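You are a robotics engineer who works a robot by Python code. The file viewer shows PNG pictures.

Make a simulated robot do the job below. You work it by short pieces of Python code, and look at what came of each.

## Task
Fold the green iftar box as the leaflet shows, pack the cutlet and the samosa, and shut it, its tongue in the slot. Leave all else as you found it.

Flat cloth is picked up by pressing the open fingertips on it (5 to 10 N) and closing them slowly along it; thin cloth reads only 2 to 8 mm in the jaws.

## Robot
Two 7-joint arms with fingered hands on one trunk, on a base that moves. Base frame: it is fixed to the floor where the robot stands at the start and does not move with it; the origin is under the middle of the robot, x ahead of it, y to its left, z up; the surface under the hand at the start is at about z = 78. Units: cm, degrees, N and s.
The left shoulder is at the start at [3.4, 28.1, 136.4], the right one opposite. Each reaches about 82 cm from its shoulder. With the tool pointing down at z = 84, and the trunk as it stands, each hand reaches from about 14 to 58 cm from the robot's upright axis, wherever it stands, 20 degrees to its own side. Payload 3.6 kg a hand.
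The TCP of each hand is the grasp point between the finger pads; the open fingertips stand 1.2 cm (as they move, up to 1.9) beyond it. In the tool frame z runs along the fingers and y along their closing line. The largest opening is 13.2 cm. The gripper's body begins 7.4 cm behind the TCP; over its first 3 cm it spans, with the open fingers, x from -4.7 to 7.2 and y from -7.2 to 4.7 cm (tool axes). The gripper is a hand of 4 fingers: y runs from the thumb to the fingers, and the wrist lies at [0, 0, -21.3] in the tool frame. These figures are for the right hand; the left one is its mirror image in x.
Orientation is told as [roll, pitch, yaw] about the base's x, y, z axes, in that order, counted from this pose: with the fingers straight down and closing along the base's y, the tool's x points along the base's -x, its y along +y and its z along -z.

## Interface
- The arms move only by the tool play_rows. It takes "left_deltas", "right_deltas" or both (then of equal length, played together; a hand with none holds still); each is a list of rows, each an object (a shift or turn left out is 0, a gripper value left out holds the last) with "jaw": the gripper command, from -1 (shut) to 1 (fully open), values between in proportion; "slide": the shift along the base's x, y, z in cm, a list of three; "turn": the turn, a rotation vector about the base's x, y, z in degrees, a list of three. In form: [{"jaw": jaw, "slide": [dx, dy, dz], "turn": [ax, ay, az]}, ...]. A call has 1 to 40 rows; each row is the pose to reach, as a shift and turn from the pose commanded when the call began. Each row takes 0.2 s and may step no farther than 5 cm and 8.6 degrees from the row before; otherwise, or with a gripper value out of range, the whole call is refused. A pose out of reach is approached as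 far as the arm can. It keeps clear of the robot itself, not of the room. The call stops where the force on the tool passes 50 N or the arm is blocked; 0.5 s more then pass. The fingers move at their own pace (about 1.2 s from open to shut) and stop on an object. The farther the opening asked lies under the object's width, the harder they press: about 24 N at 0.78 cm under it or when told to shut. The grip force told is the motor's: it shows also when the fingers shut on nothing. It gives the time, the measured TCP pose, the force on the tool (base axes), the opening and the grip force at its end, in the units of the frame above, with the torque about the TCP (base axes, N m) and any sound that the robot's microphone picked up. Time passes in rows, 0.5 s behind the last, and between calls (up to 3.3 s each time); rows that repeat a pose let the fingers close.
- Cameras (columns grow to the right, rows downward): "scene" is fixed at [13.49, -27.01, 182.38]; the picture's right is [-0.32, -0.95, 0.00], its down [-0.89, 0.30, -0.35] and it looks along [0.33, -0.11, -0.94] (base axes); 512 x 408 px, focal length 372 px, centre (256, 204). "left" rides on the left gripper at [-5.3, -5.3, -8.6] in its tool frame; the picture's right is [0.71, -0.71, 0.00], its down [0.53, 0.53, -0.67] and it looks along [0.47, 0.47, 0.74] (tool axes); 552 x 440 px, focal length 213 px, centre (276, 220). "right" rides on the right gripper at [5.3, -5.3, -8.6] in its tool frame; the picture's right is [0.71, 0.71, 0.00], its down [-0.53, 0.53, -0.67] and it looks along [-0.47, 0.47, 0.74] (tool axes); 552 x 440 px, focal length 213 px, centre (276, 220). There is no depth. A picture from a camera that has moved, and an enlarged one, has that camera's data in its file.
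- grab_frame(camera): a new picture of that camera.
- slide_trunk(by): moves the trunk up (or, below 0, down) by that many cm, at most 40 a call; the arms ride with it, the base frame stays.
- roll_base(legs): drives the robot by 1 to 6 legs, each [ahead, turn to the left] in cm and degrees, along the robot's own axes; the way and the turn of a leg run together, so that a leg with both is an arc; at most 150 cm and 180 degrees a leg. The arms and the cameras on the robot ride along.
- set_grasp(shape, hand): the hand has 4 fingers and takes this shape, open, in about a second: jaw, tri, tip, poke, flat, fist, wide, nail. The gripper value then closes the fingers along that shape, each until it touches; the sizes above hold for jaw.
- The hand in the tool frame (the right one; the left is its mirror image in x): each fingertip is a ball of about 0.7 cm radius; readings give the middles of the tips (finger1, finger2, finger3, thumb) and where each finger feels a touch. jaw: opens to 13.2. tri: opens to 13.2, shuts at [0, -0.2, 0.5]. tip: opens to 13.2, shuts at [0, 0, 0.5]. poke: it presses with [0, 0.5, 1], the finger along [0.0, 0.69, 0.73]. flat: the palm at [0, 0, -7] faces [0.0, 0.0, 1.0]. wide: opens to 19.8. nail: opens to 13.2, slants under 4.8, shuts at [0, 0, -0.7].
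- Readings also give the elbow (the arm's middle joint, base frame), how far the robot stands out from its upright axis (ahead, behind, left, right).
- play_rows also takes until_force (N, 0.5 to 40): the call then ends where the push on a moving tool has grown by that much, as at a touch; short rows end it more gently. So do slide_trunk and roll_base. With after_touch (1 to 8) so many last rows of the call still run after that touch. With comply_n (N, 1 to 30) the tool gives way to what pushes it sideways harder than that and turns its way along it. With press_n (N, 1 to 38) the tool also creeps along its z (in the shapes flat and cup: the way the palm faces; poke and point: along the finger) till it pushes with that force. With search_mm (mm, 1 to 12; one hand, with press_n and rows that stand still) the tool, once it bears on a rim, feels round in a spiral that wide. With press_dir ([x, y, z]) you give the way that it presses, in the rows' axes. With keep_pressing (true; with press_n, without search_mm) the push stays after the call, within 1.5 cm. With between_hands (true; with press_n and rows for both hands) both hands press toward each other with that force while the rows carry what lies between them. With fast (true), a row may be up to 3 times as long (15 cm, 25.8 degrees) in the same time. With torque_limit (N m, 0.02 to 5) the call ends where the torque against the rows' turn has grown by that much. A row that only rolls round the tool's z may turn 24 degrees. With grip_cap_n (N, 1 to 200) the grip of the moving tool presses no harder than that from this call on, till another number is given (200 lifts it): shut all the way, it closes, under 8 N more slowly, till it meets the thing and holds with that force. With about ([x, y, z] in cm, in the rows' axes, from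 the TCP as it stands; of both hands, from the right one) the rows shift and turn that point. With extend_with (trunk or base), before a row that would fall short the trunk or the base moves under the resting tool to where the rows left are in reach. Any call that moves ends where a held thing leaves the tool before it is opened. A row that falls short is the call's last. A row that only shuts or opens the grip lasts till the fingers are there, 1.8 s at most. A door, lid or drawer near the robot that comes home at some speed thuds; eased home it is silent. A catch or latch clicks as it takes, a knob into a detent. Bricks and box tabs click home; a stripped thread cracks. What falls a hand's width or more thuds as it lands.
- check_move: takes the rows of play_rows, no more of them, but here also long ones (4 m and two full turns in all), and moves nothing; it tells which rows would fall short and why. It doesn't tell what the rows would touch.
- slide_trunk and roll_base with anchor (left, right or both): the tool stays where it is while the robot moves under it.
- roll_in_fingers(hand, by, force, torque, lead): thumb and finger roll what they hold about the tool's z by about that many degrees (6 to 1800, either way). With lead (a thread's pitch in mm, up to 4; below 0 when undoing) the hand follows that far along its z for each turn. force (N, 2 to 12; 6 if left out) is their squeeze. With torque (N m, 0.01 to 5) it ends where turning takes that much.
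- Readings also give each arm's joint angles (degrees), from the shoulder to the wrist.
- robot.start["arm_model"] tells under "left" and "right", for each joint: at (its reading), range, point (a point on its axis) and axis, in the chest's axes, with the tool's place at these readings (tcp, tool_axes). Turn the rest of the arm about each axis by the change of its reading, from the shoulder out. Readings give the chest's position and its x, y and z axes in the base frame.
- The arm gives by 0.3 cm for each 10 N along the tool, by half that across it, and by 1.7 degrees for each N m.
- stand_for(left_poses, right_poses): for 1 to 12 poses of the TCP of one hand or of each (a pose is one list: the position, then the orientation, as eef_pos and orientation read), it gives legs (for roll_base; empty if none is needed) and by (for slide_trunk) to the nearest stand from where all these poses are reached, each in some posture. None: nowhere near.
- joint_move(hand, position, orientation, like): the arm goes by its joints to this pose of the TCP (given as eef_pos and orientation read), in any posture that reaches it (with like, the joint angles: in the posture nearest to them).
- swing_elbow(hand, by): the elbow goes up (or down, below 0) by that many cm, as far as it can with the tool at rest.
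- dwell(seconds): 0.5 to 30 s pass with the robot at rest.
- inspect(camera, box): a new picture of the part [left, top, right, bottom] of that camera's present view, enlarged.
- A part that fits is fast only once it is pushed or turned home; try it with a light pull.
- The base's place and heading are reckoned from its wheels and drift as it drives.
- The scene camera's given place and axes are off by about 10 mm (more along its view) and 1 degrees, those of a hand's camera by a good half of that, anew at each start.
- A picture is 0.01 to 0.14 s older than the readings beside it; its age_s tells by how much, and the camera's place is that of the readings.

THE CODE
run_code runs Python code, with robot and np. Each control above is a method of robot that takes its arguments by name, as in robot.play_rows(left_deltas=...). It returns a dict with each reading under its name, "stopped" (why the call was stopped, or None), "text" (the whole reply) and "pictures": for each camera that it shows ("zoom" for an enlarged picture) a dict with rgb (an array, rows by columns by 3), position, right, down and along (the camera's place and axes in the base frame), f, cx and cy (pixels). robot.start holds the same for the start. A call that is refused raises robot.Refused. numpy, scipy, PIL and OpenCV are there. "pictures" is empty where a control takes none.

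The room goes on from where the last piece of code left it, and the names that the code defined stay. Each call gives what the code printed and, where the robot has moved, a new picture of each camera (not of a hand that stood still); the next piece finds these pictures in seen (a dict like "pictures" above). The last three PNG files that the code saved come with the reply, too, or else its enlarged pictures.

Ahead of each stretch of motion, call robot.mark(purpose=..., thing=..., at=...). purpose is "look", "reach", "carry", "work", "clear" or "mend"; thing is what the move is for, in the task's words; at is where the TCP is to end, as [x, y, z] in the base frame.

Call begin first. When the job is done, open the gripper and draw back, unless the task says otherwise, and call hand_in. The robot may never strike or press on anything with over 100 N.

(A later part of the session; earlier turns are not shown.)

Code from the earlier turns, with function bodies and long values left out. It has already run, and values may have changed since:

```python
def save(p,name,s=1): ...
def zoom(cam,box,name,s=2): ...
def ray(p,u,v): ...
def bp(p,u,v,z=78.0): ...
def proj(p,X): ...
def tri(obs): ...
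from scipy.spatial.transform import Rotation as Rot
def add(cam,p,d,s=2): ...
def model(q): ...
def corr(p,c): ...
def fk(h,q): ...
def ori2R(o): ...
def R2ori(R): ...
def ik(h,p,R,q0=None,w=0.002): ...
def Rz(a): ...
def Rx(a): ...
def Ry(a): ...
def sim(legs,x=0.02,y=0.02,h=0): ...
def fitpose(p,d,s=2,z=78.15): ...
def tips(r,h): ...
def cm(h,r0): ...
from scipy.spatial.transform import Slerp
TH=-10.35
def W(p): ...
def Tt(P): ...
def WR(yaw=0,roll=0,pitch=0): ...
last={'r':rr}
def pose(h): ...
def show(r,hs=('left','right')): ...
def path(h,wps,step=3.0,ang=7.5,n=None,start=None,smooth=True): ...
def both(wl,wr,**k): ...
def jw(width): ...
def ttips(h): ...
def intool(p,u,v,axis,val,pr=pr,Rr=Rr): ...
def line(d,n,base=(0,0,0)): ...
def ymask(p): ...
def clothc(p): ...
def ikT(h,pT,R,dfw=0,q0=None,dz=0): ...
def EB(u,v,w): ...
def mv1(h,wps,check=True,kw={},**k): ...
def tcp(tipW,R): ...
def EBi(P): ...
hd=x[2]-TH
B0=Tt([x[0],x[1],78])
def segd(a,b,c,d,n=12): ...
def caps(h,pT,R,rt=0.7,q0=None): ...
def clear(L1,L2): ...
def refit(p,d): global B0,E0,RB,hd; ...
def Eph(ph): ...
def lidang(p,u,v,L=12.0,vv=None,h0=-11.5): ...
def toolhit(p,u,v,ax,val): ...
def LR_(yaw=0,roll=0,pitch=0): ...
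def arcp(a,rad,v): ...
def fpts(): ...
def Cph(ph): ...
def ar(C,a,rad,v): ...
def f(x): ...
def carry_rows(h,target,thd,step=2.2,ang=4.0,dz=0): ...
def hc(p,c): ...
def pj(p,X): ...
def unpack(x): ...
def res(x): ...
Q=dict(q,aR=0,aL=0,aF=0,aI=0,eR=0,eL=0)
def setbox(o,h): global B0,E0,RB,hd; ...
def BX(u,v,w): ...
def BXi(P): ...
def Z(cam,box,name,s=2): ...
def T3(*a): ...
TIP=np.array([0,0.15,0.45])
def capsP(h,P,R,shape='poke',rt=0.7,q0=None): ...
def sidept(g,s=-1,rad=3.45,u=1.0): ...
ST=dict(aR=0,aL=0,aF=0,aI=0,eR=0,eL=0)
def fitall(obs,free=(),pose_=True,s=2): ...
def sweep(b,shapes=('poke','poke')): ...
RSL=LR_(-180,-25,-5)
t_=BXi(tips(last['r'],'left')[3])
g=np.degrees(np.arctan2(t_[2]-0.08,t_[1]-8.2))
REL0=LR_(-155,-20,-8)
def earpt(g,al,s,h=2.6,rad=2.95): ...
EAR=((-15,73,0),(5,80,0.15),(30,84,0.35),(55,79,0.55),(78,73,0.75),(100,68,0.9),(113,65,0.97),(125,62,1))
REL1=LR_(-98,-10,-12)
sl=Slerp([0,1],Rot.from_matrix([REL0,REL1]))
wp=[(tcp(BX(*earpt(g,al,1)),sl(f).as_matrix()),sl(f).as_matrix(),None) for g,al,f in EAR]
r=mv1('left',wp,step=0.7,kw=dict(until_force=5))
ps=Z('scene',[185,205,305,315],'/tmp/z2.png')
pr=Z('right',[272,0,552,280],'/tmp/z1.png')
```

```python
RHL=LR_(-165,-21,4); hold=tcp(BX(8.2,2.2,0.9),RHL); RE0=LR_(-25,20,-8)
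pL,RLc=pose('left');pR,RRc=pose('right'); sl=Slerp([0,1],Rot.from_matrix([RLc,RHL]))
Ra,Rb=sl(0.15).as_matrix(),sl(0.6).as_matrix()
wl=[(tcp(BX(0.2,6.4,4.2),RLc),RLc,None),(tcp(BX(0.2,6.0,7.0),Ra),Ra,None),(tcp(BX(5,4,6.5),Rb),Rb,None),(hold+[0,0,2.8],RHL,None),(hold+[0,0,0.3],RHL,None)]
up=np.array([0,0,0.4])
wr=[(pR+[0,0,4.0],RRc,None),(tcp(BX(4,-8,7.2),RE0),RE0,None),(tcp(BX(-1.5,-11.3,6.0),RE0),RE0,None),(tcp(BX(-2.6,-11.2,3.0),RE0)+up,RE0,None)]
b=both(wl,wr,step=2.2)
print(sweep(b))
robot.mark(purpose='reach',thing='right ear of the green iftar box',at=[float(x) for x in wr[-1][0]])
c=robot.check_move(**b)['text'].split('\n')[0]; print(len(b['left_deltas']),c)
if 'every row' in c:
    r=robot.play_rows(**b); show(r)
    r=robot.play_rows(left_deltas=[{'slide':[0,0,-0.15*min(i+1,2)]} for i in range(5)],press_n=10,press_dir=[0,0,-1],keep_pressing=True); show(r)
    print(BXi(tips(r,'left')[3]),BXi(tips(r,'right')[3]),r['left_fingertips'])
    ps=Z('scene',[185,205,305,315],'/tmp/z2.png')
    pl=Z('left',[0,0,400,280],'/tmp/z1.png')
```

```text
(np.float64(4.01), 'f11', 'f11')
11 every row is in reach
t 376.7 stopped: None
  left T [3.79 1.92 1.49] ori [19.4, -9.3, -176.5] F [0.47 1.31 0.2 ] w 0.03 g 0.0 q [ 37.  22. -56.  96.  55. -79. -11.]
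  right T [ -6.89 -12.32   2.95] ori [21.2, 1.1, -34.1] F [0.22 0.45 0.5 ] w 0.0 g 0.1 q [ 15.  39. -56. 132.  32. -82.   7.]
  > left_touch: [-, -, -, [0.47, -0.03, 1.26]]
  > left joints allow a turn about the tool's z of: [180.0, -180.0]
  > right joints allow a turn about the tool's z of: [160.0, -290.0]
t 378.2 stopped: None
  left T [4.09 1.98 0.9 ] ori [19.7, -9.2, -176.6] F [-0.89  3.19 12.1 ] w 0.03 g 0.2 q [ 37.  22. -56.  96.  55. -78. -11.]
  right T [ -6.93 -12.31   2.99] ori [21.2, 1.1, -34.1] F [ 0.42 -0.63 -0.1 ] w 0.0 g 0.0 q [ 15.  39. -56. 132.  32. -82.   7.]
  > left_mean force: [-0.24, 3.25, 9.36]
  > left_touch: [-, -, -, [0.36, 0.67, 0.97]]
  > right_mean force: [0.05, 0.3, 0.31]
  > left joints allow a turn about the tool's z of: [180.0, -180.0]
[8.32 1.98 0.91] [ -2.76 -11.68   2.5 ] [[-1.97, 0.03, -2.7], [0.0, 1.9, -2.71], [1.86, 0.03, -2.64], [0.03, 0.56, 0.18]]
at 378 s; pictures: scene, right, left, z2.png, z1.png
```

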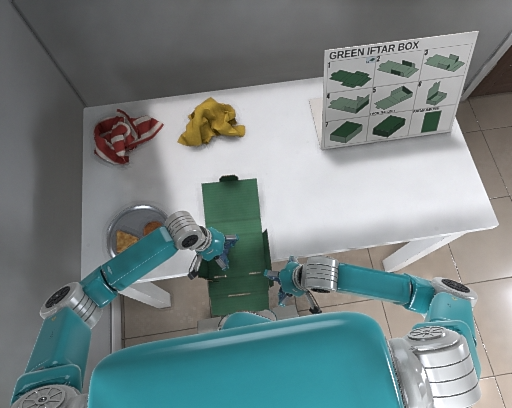

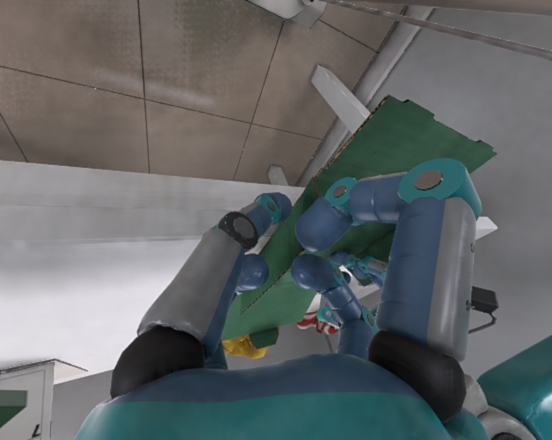

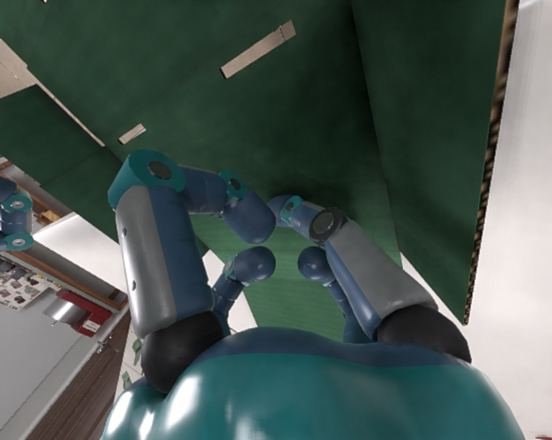

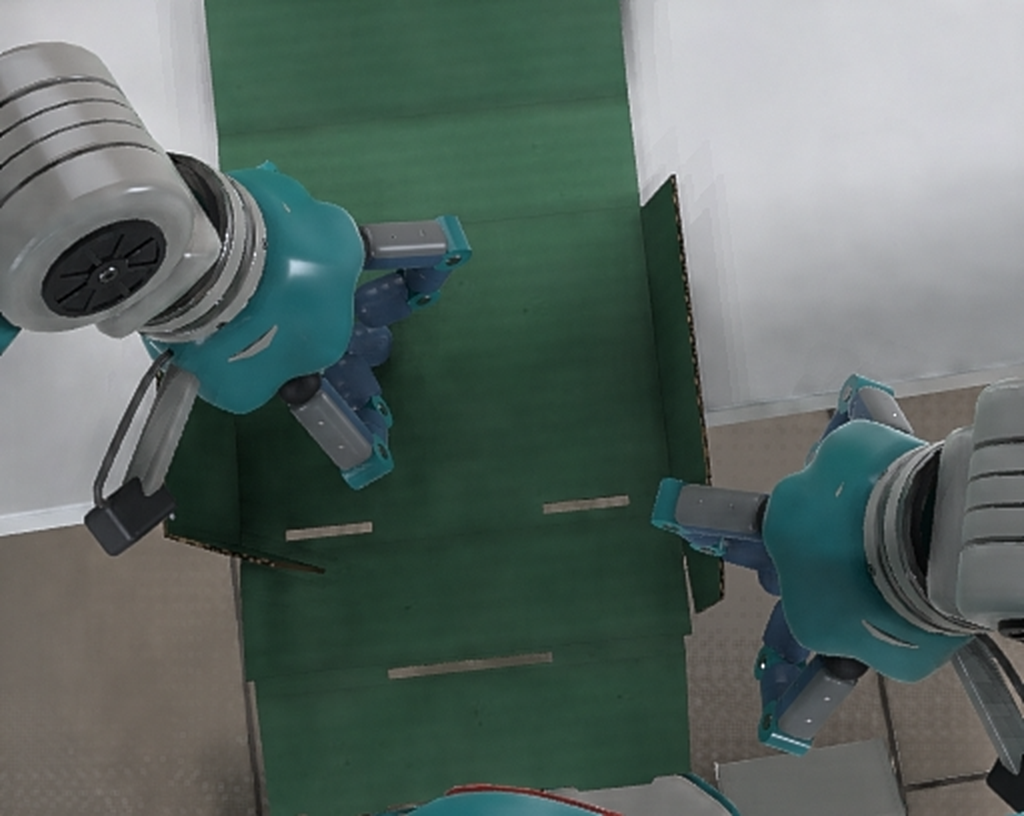

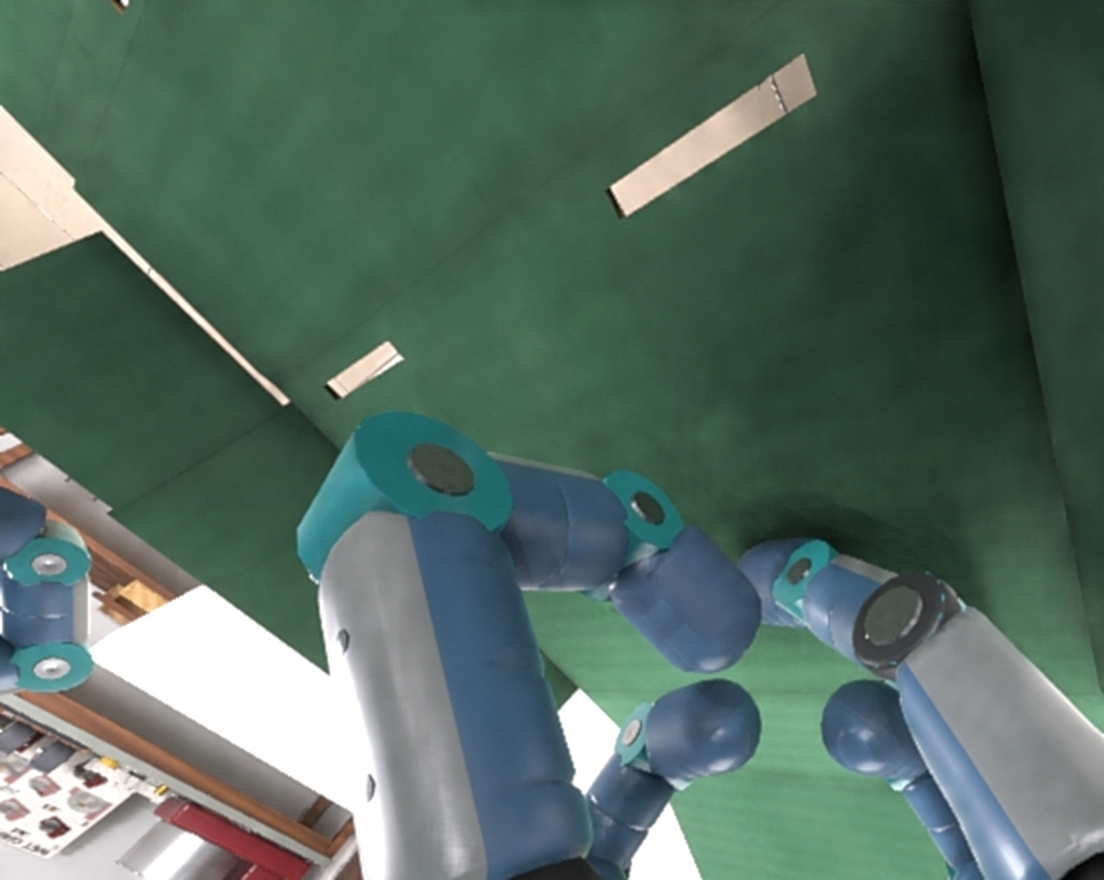

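```python
ST['eL']=68
fitall([(ps,dict(sideR_back=(674,175),backR=(640,206),slotL_bi=(371,522),slotL_bo=(286,531),slotR_bi=(543,505),slotR_bo=(628,495),earR_b=(724,598),otopL=(246,683),otopR=(692,633),sideL_front=(163,535),earL_c=(325,571),earL_b=(284,568),earL_a=(233,555))),(pl,dict(slotL_bi=(623,218),slotL_bo=(817,93),slotR_bi=(404,358),slotR_bo=(339,398),notchR=(288,404),sideR_front=(109,512),earR_c=(103,231),backR=(579,689)))],free=('aL','eL','aR','eR'))
pa=Z('left',[330,150,552,350],'/tmp/z1.png')
```

```text
origin [-3.37 -0.5 ] heading -2.94 {'aL': np.float64(63.6), 'eL': np.float64(68.4), 'aR': np.float64(74.1), 'eR': np.float64(-3.7)} maxerr 0.26
at 378 s; pictures: z1.png
```

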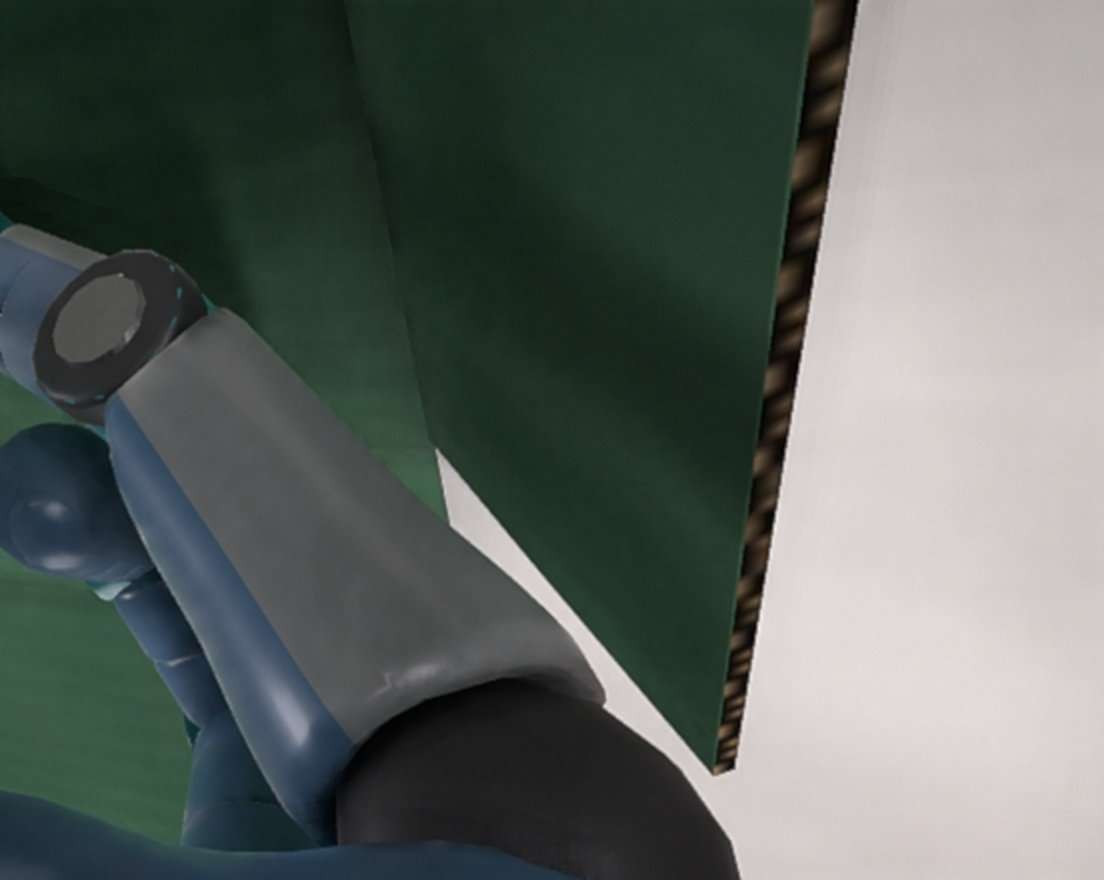

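```python
RE0=LR_(-25,20,-8); RE1=LR_(-82,10,-12); sl=Slerp([0,1],Rot.from_matrix([RE0,RE1]))
EAR=((-17,74,0),(5,80,0.15),(30,84,0.35),(55,80,0.55),(78,75,0.75),(100,72,0.9),(111,70,0.97),(120,68,1))
wp=[(tcp(BX(*earpt(g,al,-1,h=2.35,rad=3.15)),sl(f).as_matrix()),sl(f).as_matrix(),None) for g,al,f in EAR]
print(sweep(dict(right_deltas=path('right',wp,step=0.7))))
robot.mark(purpose='work',thing='fold the right ear in',at=[float(x) for x in wp[-1][0]])
r=mv1('right',wp,step=0.75,kw=dict(until_force=5)); show(r,['left'])
print(BXi(tips(r,'right')[3]))
ps=Z('scene',[185,205,305,315],'/tmp/z2.png')
pl=Z('left',[0,0,400,280],'/tmp/z1.png')
```

```text
(np.float64(4.02), 'f21', 'f01')
t 382.8 stopped: None
  right T [-2.42 -7.1   3.75] ori [13.0, 8.1, -93.5] F [-0.12  0.08  0.3 ] w 0.0 g 0.0 q [  10.   10.  -46.  121.   11. -104.   49.]
  > left_touch: [-, -, -, [0.37, -0.07, 1.36]]
  > right_touch: [-, -, -, [-0.38, 0.41, 0.81]]
  > right joints allow a turn about the tool's z of: [70.0, -340.0]
t 382.8 stopped: None
  left T [4.17 1.64 1.61] ori [20.0, -9.0, -176.6] F [ 0.06 -2.02 10.2 ] w 0.03 g 0.0 q [ 37.  22. -56.  96.  55. -78. -11.]
  > left_touch: [-, -, -, [0.37, -0.07, 1.36]]
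  > right_touch: [-, -, -, [-0.38, 0.41, 0.81]]
  > right joints allow a turn about the tool's z of: [70.0, -340.0]
[ 1.45 -6.46  3.15]
at 383 s; pictures: scene, right, left, z2.png, z1.png
```

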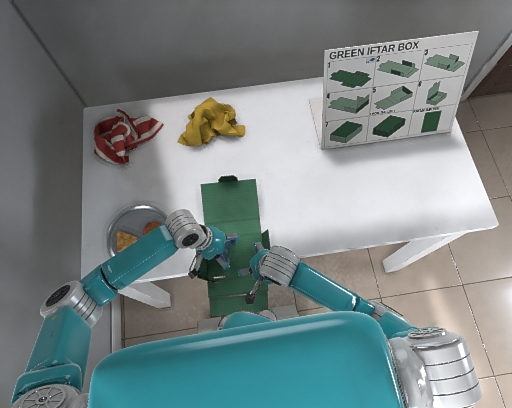

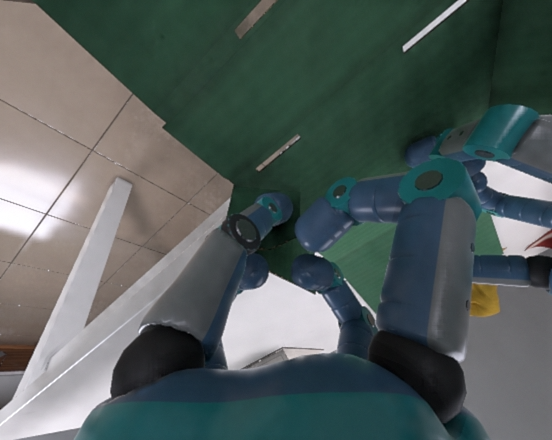

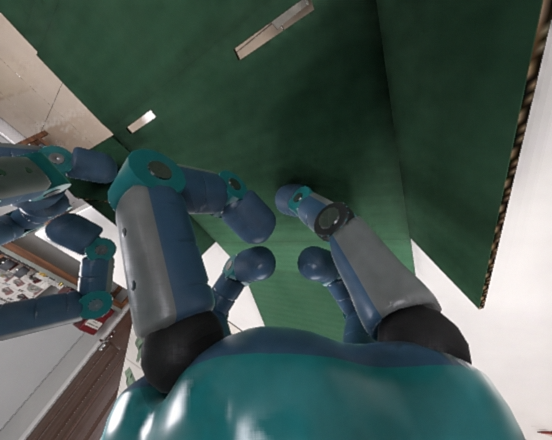

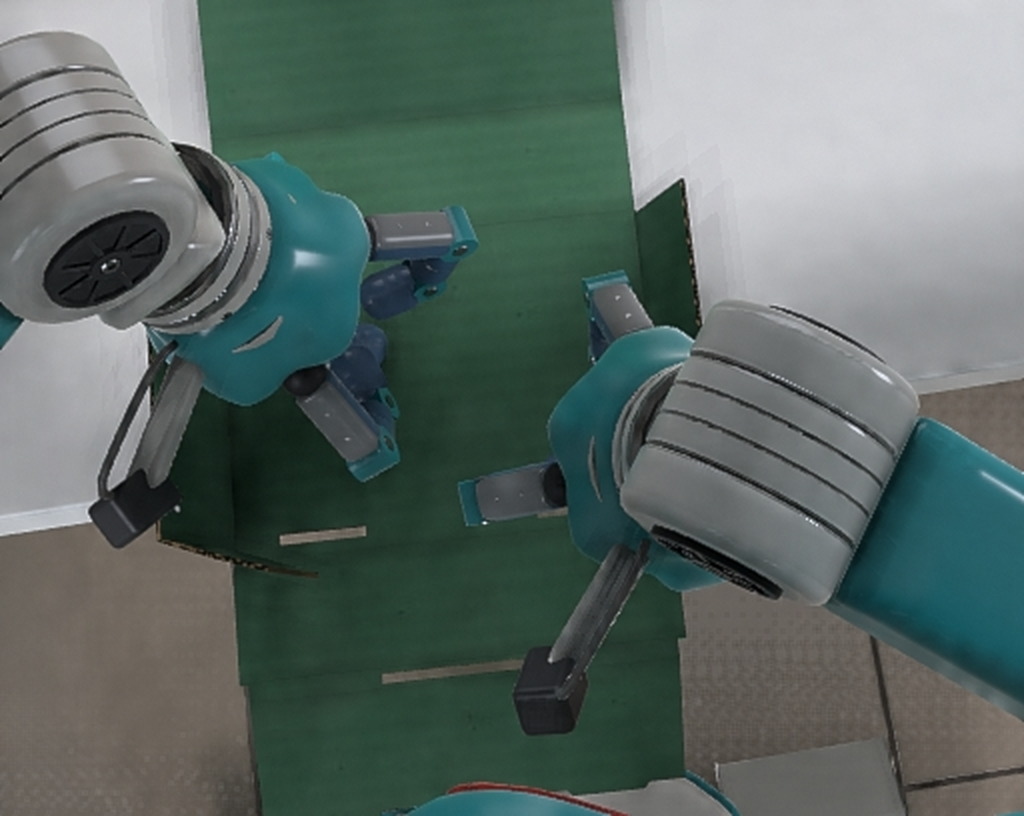

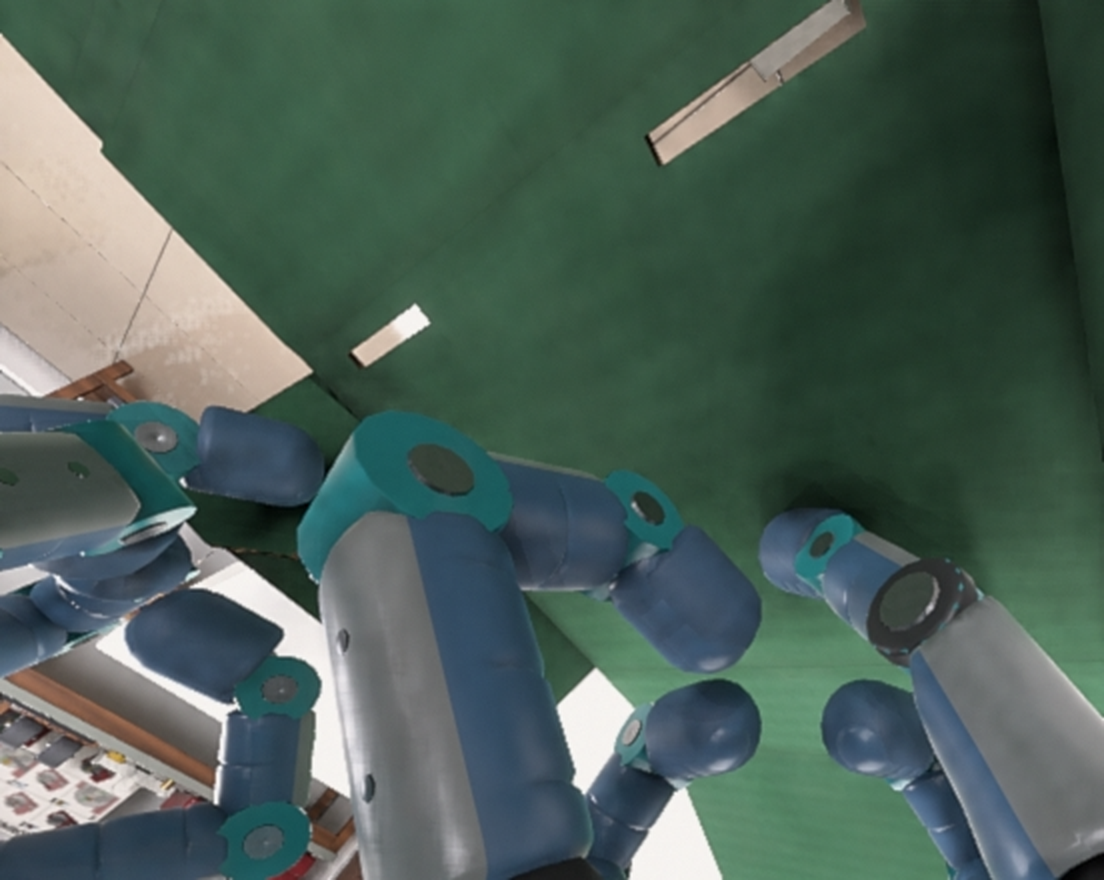

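```python
RH2=LR_(-98,-8,22); hold=tcp(BX(8.0,2.2,0.9),RH2); RFl=LR_(0,26,3)
pL,RLc=pose('left');pR,RRc=pose('right'); sl=Slerp([0,1],Rot.from_matrix([RRc,RFl])); sl2=Slerp([0,1],Rot.from_matrix([RLc,RH2]))
Ra,Rb=sl(0.15).as_matrix(),sl(0.65).as_matrix()
up=np.array([0,0,0.3])
wl=[(pL+[0,0,1.0],RLc,None),(hold+[0,0,1.6],sl2(0.3).as_matrix(),None),(hold+[0,0,1.4],sl2(0.9).as_matrix(),None),(hold+[0,0,0.3]+up,RH2,None)]
wr=[(tcp(BX(-1.6,-6.0,3.2),Ra),Ra,None),(tcp(BX(-5.5,-8.3,3.2),Rb),Rb,None),(tcp(BX(-8.1,-9.3,1.4),RFl),RFl,None),(tcp(BX(-8.2,-9.2,-1.3),RFl),RFl,None)]
b=both(wl,wr,step=1.8)
print(sweep(b))
robot.mark(purpose='reach',thing='front wall of the green iftar box',at=[float(x) for x in wr[-1][0]])
c=robot.check_move(**b)['text'].split('\n')[0]; print(len(b['left_deltas']),c)
def flpt(g,rad=8.1,v=-6.3): return (-0.3-rad*np.cos(np.radians(g)),v,0.08+rad*np.sin(np.radians(g)))
def curl(a,rad=3.45,v=-6.3): return (0.0+rad*np.cos(np.radians(a)),v,4.65+rad*np.sin(np.radians(a)))
LL=capsP('left',hold,RH2)[0]
for p_ in (flpt(-8),flpt(45),flpt(84),curl(45),curl(0),curl(-25)):
    L2,q2,e2=capsP('right',tcp(BX(*p_),RFl),RFl); print(np.round(p_,1),clear(LL,L2),q2.round(),round(e2,2))
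```

```text
(np.float64(4.54), 'f21', 'f11')
13 every row is in reach
[-8.3 -6.3 -1. ] (np.float64(11.28), 'cam', 'wrist') [ 16.  34. -66. 125.  35. -72. -10.] 0.0
[-6.  -6.3  5.8] (np.float64(7.22), 'cam', 'f21') [ 18.  31. -56. 132.  42. -86. -10.] 0.0
[-1.1 -6.3  8.1] (np.float64(4.86), 'cam', 'f21') [ 21.  28. -46. 128.  48. -91. -15.] 0.0
[ 2.4 -6.3  7.1] (np.float64(1.58), 'cam', 'f11') [ 22.  26. -43. 121.  50. -90. -21.] 0.0
[ 3.4 -6.3  4.6] (np.float64(0.55), 'cam', 'f11') [ 22.  26. -44. 116.  49. -86. -25.] 0.0
[ 3.1 -6.3  3.2] (np.float64(1.34), 'cam', 'f11') [ 21.  27. -45. 114.  49. -84. -25.] 0.0
at 383 s; pictures: scene
```

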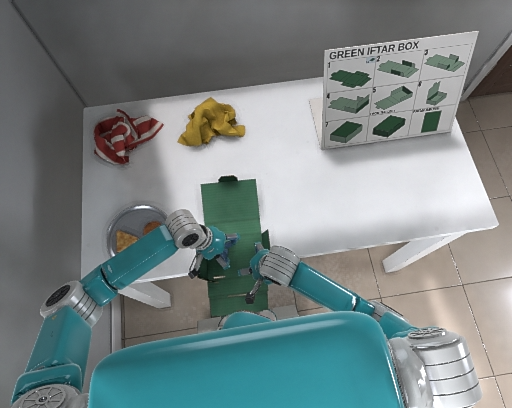

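```python
import inspect as _i
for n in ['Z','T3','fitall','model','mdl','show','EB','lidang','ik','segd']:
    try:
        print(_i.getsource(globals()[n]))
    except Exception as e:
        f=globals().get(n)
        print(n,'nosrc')
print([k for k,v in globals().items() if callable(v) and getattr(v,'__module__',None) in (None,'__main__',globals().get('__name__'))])
print(TIP)
show(last['r'])
```

```text
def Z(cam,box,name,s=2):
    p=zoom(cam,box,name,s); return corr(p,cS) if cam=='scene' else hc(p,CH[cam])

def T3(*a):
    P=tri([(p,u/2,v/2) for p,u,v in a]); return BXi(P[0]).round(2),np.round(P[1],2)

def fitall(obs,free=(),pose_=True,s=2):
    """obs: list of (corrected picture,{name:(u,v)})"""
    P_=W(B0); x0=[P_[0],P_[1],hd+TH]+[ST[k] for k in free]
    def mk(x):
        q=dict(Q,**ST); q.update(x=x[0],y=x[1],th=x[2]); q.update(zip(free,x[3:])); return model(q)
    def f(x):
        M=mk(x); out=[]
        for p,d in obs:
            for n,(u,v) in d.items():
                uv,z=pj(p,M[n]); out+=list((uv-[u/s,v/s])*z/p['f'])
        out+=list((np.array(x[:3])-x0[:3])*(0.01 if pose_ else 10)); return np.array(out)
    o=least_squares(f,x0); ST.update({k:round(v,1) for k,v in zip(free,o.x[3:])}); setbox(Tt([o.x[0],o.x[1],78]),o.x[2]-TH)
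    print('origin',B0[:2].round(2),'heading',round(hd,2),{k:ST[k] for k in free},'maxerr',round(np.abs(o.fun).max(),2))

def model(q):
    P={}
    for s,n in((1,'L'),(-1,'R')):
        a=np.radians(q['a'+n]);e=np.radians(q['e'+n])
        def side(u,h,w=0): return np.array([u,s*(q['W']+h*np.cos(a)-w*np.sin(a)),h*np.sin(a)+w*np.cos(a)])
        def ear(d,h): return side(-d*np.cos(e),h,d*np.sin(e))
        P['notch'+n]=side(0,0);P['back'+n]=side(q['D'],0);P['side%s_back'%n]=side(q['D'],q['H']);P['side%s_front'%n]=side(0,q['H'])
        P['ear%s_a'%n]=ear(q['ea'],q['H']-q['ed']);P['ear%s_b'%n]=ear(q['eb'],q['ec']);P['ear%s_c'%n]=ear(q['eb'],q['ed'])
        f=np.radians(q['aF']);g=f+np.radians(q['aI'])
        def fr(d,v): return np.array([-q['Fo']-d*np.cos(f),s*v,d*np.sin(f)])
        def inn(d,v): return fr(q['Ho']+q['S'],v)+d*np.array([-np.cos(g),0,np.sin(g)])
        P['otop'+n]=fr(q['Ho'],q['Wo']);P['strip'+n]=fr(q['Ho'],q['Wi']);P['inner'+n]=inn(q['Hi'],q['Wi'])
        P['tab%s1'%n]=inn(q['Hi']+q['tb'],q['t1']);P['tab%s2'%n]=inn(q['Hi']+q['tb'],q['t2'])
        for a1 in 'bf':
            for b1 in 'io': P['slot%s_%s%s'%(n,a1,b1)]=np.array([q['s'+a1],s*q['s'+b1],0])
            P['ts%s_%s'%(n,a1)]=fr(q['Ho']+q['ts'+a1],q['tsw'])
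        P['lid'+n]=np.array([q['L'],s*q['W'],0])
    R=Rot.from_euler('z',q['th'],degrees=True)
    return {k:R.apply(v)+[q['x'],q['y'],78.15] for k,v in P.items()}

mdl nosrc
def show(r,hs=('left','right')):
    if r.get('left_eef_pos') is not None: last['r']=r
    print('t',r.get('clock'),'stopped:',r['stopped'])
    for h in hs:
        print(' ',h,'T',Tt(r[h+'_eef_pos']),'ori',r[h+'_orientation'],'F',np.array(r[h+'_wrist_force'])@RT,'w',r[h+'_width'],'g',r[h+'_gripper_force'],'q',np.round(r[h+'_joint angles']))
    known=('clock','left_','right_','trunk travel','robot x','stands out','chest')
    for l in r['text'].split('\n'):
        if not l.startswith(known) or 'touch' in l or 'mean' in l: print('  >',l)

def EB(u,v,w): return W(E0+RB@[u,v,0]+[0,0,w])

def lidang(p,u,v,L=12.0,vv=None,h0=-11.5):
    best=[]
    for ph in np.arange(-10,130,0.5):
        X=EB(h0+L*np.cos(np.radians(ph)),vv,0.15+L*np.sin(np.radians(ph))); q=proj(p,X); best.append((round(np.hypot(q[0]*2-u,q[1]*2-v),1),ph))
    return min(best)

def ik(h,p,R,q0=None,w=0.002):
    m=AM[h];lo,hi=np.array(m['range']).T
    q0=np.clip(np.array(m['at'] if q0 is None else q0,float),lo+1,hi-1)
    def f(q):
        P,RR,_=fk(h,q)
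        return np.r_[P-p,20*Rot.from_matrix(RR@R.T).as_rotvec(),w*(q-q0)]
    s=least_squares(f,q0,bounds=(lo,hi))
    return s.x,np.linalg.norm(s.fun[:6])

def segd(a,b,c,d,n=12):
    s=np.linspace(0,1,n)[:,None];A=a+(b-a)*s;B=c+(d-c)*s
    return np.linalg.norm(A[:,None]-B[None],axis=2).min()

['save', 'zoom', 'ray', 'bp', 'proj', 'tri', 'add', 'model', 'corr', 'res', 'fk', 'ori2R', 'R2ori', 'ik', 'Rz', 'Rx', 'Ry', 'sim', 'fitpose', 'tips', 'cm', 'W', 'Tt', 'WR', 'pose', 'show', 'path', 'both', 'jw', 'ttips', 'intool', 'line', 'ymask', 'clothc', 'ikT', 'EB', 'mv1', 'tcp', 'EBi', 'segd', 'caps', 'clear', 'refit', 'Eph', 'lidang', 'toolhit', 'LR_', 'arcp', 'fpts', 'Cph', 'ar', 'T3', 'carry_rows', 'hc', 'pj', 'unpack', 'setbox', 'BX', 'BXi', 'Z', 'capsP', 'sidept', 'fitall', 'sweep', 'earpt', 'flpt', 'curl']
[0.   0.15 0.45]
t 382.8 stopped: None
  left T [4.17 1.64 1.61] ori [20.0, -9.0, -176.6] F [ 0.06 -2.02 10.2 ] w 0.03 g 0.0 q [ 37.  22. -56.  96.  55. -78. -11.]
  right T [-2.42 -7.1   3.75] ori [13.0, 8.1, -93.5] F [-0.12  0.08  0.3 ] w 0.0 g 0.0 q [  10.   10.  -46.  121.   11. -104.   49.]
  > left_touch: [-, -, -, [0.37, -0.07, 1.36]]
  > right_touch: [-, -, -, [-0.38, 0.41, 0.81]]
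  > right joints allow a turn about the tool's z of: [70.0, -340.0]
at 383 s; pictures: none, as the robot has not moved
```

```python
from PIL import Image
for c in ('scene','left','right'):
    r_=robot.grab_frame(camera=c)
    Image.fromarray(r_['pictures'][c]['rgb']).resize((r_['pictures'][c]['rgb'].shape[1]*2,r_['pictures'][c]['rgb'].shape[0]*2),Image.LANCZOS).save(f'now_{c}.png')
```

```text
at 383 s; pictures: now_scene.png, now_left.png, now_right.png
```

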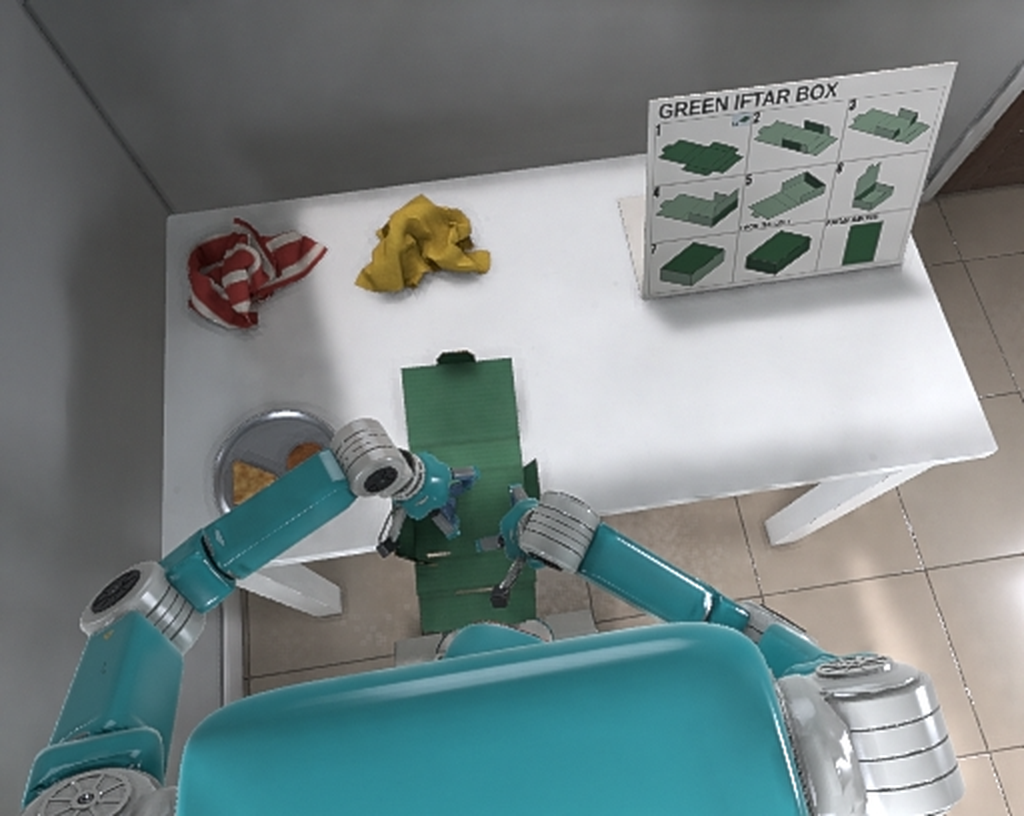

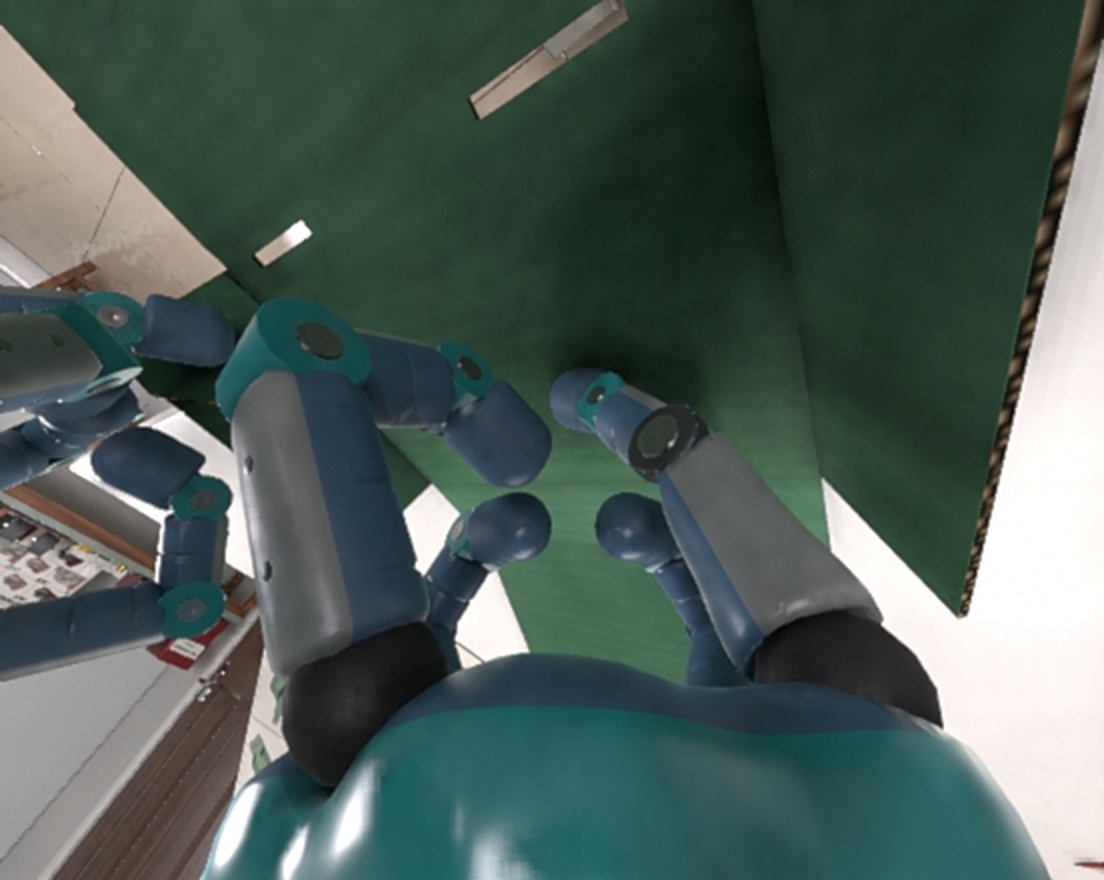

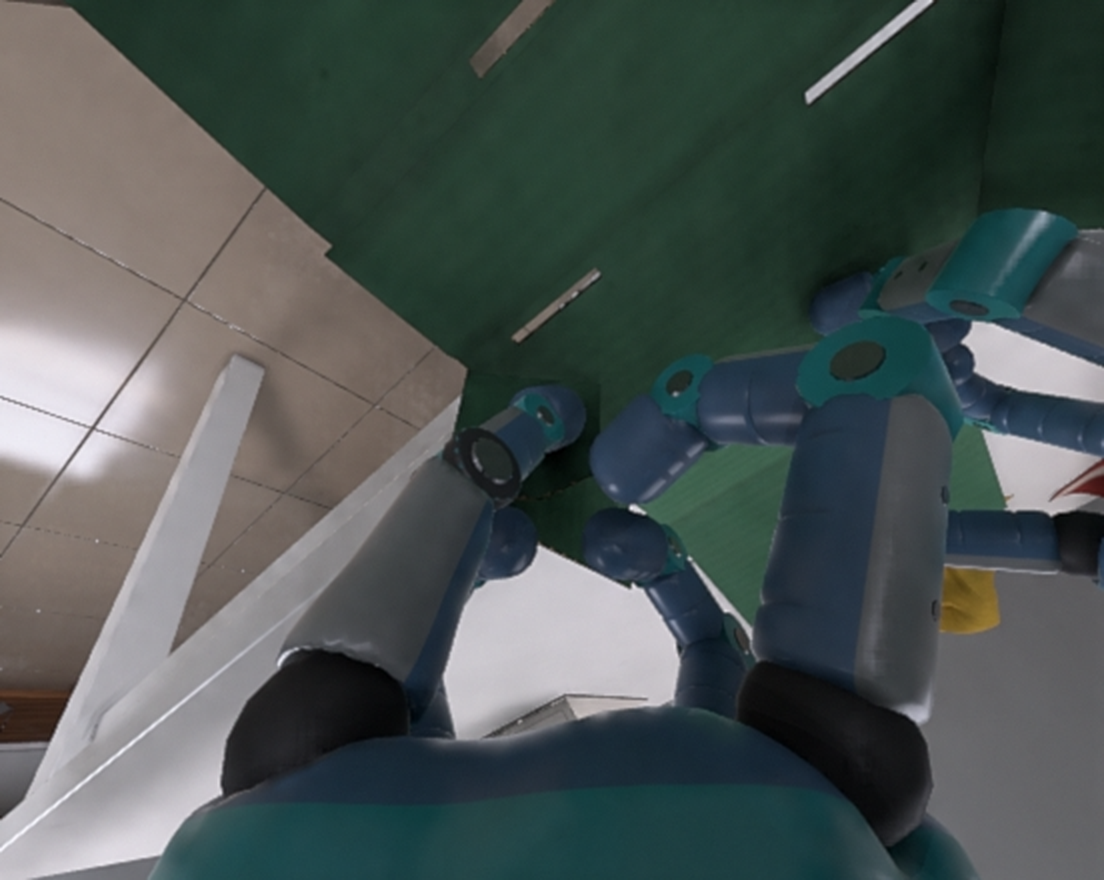

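```python
pS=Z('scene',[180,210,290,325],'s.png');pL=Z('left',[60,0,552,392],'l.png');pR=Z('right',[100,0,552,360],'r.png')
print(pS['rgb'].shape,pL['rgb'].shape,pR['rgb'].shape)
def mdl():
    P_=W(B0);return model(dict(Q,**ST,**{}) | dict(x=P_[0],y=P_[1],th=hd+TH))
from PIL import ImageDraw
def overlay(p,name,M=None,s=2):
    M=M or mdl();im=Image.open(name).convert('RGB');d=ImageDraw.Draw(im)
    for k,X in M.items():
        uv,z=pj(p,X)
        if z>0:
            x,y=uv*s;d.ellipse([x-2,y-2,x+2,y+2],fill='red');d.text((x+3,y),k,fill='yellow')
    im.save(name)
overlay(pS,'s.png');overlay(pL,'l.png');overlay(pR,'r.png')
```

```text
(408, 512, 3) (440, 552, 3) (440, 552, 3)
at 383 s; pictures: s.png, l.png, r.png
```

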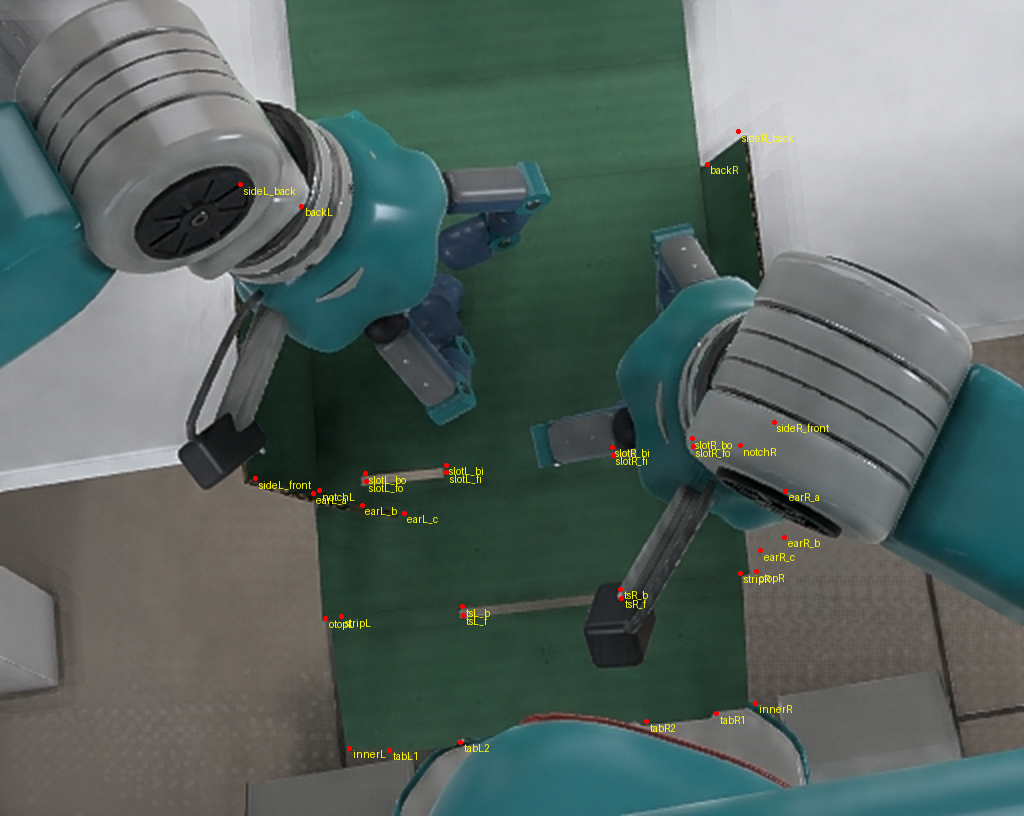

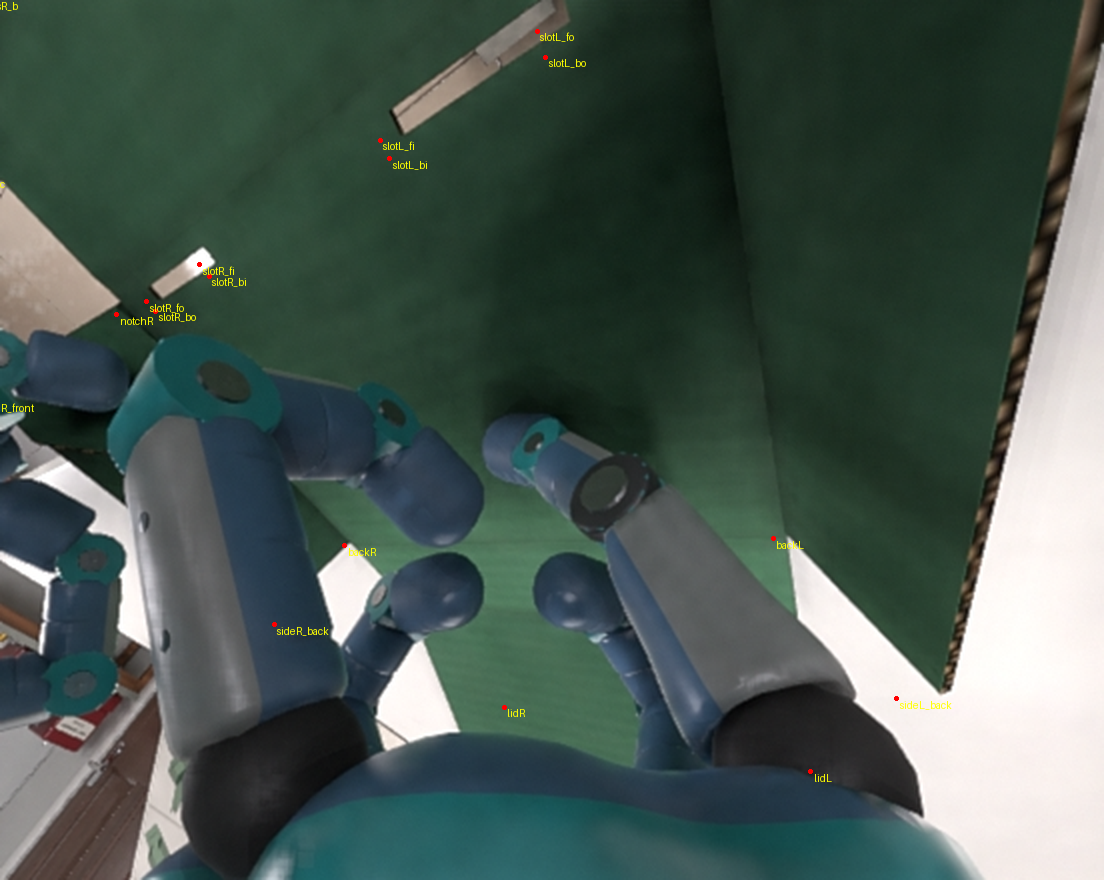

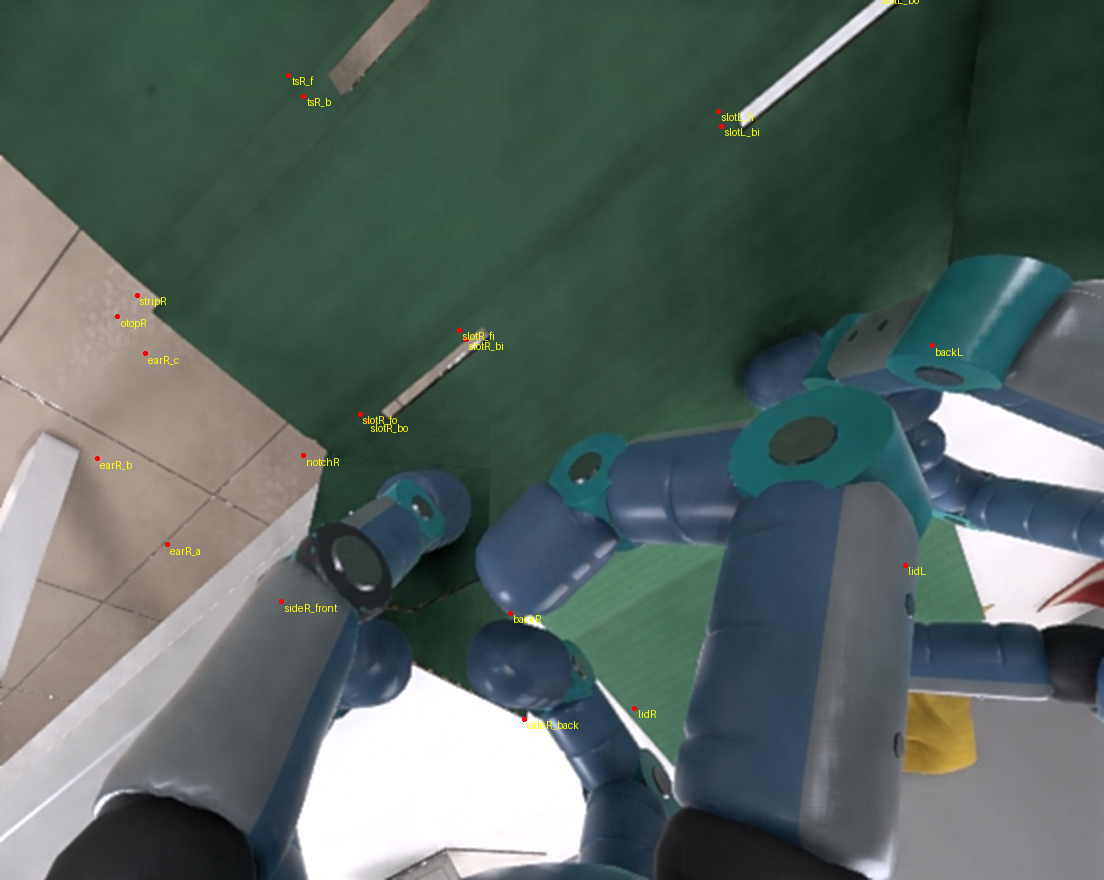

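```python
fitall([(pS,{'backR':(700,167),'sideR_back':(745,137),'slotL_bo':(363,478),'slotL_bi':(443,469),'sideL_front':(245,482),'otopL':(320,620),'innerL':(344,752),'innerR':(749,708)}),
 (pL,{'backL':(787,537),'sideL_back':(945,692),'backR':(350,543),'notchR':(120,302),'slotL_bi':(403,133),'slotL_fi':(390,110),'slotR_bi':(214,264),'slotR_bo':(161,298)}),
 (pR,{'notchR':(327,451),'otopR':(153,314),'slotR_bo':(389,417),'slotR_bi':(489,335),'slotL_bi':(743,126)})],free=('aL','aR','aF'))
def panels(aF=0,aS=0,aI=0,aL=None,aR=None,eL=70,eR=70,aB=0,aD=17,aT=60,n=9):
    aL=ST['aL'] if aL is None else aL; aR=ST['aR'] if aR is None else aR
    out={};s_=np.linspace(0,1,n)
    def strip(p0,ang,L,hw,sgn):
        d=np.array([sgn*np.cos(np.radians(ang)),0,np.sin(np.radians(ang))])
        return np.array([p0+d*L*a+[0,hw*(2*b-1),0] for a in s_ for b in np.linspace(0,1,25)]),p0+d*L
    p=np.array([-0.3,0,0.08]);out['outer'],p=strip(p,aF,4.53,8.25,-1);out['strip'],p=strip(p,aF+aS,0.57,7.65,-1);out['inner'],p=strip(p,aF+aS+aI,4.5,7.65,-1)
    p=np.array([11.5,0,0.08]);out['back'],p=strip(p,aB,4.7,8.25,1);out['lid'],p=strip(p,aB+aD,12,8.25,1);out['tongue'],p=strip(p,aB+aD+aT,2.6,2.8,1)
    for s,nm,a,e in((1,'L',aL,eL),(-1,'R',aR,eR)):
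        a=np.radians(a);e=np.radians(e)
        side=lambda u,h,w=0: np.array([u,s*(8.25+h*np.cos(a)-w*np.sin(a)),0.08+h*np.sin(a)+w*np.cos(a)])
        out['side'+nm]=np.array([side(11.5*x,4.27*y) for x in np.linspace(0,1,20) for y in s_])
        out['ear'+nm]=np.array([side(-4.14*x*np.cos(e),min(4.12*y,4.12-(4.14*x-2.6)*0.66),4.14*x*np.sin(e)) for x in s_ for y in s_])
    return {k:np.array([BX(*x) for x in v]) for k,v in out.items()}
def pclear(L,PN,skip=(),names=None):
    res_=[]
    for nm,a,b_,r_ in L:
        if nm in skip: continue
        d=b_-a
        for k,X in PN.items():
            if names and k not in names: continue
            t=np.clip((X-a)@d/(d@d),0,1);res_.append((round(np.linalg.norm(X-a-t[:,None]*d,axis=1).min()-r_,2),nm,k))
    return sorted(res_)[:2]
RFl=LR_(0,26,3)
for yaw,ro,pi_,tp in [(-165,-21,4,(8.3,2)),(-98,-8,22,(8,2.2)),(-115,-12,20,(8,2.2)),(-125,-15,18,(8,2.2)),(-135,-15,18,(8,2.2)),(-115,-12,20,(8,3.2)),(-125,-10,20,(8,3.5))]:
    Rl=LR_(yaw,ro,pi_);Ll,q,e=capsP('left',tcp(BX(*tp,0.9),Rl),Rl)
    fl=min(pclear(Ll,panels(aF=g,aS=s,aI=s),names=('outer','strip','inner'))[0] for g,s in[(60,0),(80,0),(95,0),(90,15),(90,30),(90,45),(90,58)])
    hh=[clear(Ll,capsP('right',tcp(BX(*curl(a)),RFl),RFl)[0]) for a in(70,45,20,-25)]
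    print(yaw,ro,pi_,tp,'err',round(e,2),'cam',BXi(Ll[2][1]).round(1),'flap',fl,'side',pclear(Ll,panels(),names=('sideL','earL'))[0],'hh',min(hh))
```

```text
origin [-3.4  -0.15] heading -2.61 {'aL': np.float64(60.6), 'aR': np.float64(64.3), 'aF': np.float64(-1.7)} maxerr 0.47
-165 -21 4 (8.3, 2) err 0.0 cam [2.3 8.9 8.4] flap (np.float64(-0.76), 'f22', 'inner') side (np.float64(3.07), 'f32', 'sideL') hh (np.float64(4.9), 'f21', 'f11')
-98 -8 22 (8, 2.2) err 0.0 cam [ 5.9 -1.  12.1] flap (np.float64(1.81), 'f31', 'inner') side (np.float64(0.84), 'f01', 'sideL') hh (np.float64(0.66), 'cam', 'f11')
-115 -12 20 (8, 2.2) err 0.0 cam [ 4.5  1.6 12.2] flap (np.float64(1.75), 'f31', 'inner') side (np.float64(0.59), 'f01', 'sideL') hh (np.float64(2.38), 'cam', 'f11')
-125 -15 18 (8, 2.2) err 0.0 cam [ 3.7  3.4 11.8] flap (np.float64(1.44), 'f21', 'inner') side (np.float64(0.76), 'f01', 'sideL') hh (np.float64(2.45), 'f21', 'f11')
-135 -15 18 (8, 2.2) err 0.0 cam [ 3.5  4.6 11.5] flap (np.float64(0.93), 'f21', 'inner') side (np.float64(1.55), 'f01', 'sideL') hh (np.float64(2.39), 'f21', 'f11')
-115 -12 20 (8, 3.2) err 0.0 cam [ 4.5  2.6 12.2] flap (np.float64(1.76), 'f31', 'inner') side (np.float64(-0.24), 'f01', 'sideL') hh (np.float64(3.37), 'cam', 'f11')
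-125 -10 20 (8, 3.5) err 0.0 cam [ 4.1  3.9 12. ] flap (np.float64(1.49), 'f21', 'inner') side (np.float64(0.27), 'f01', 'sideL') hh (np.float64(3.15), 'f21', 'f11')
at 383 s; pictures: none, as the robot has not moved
```

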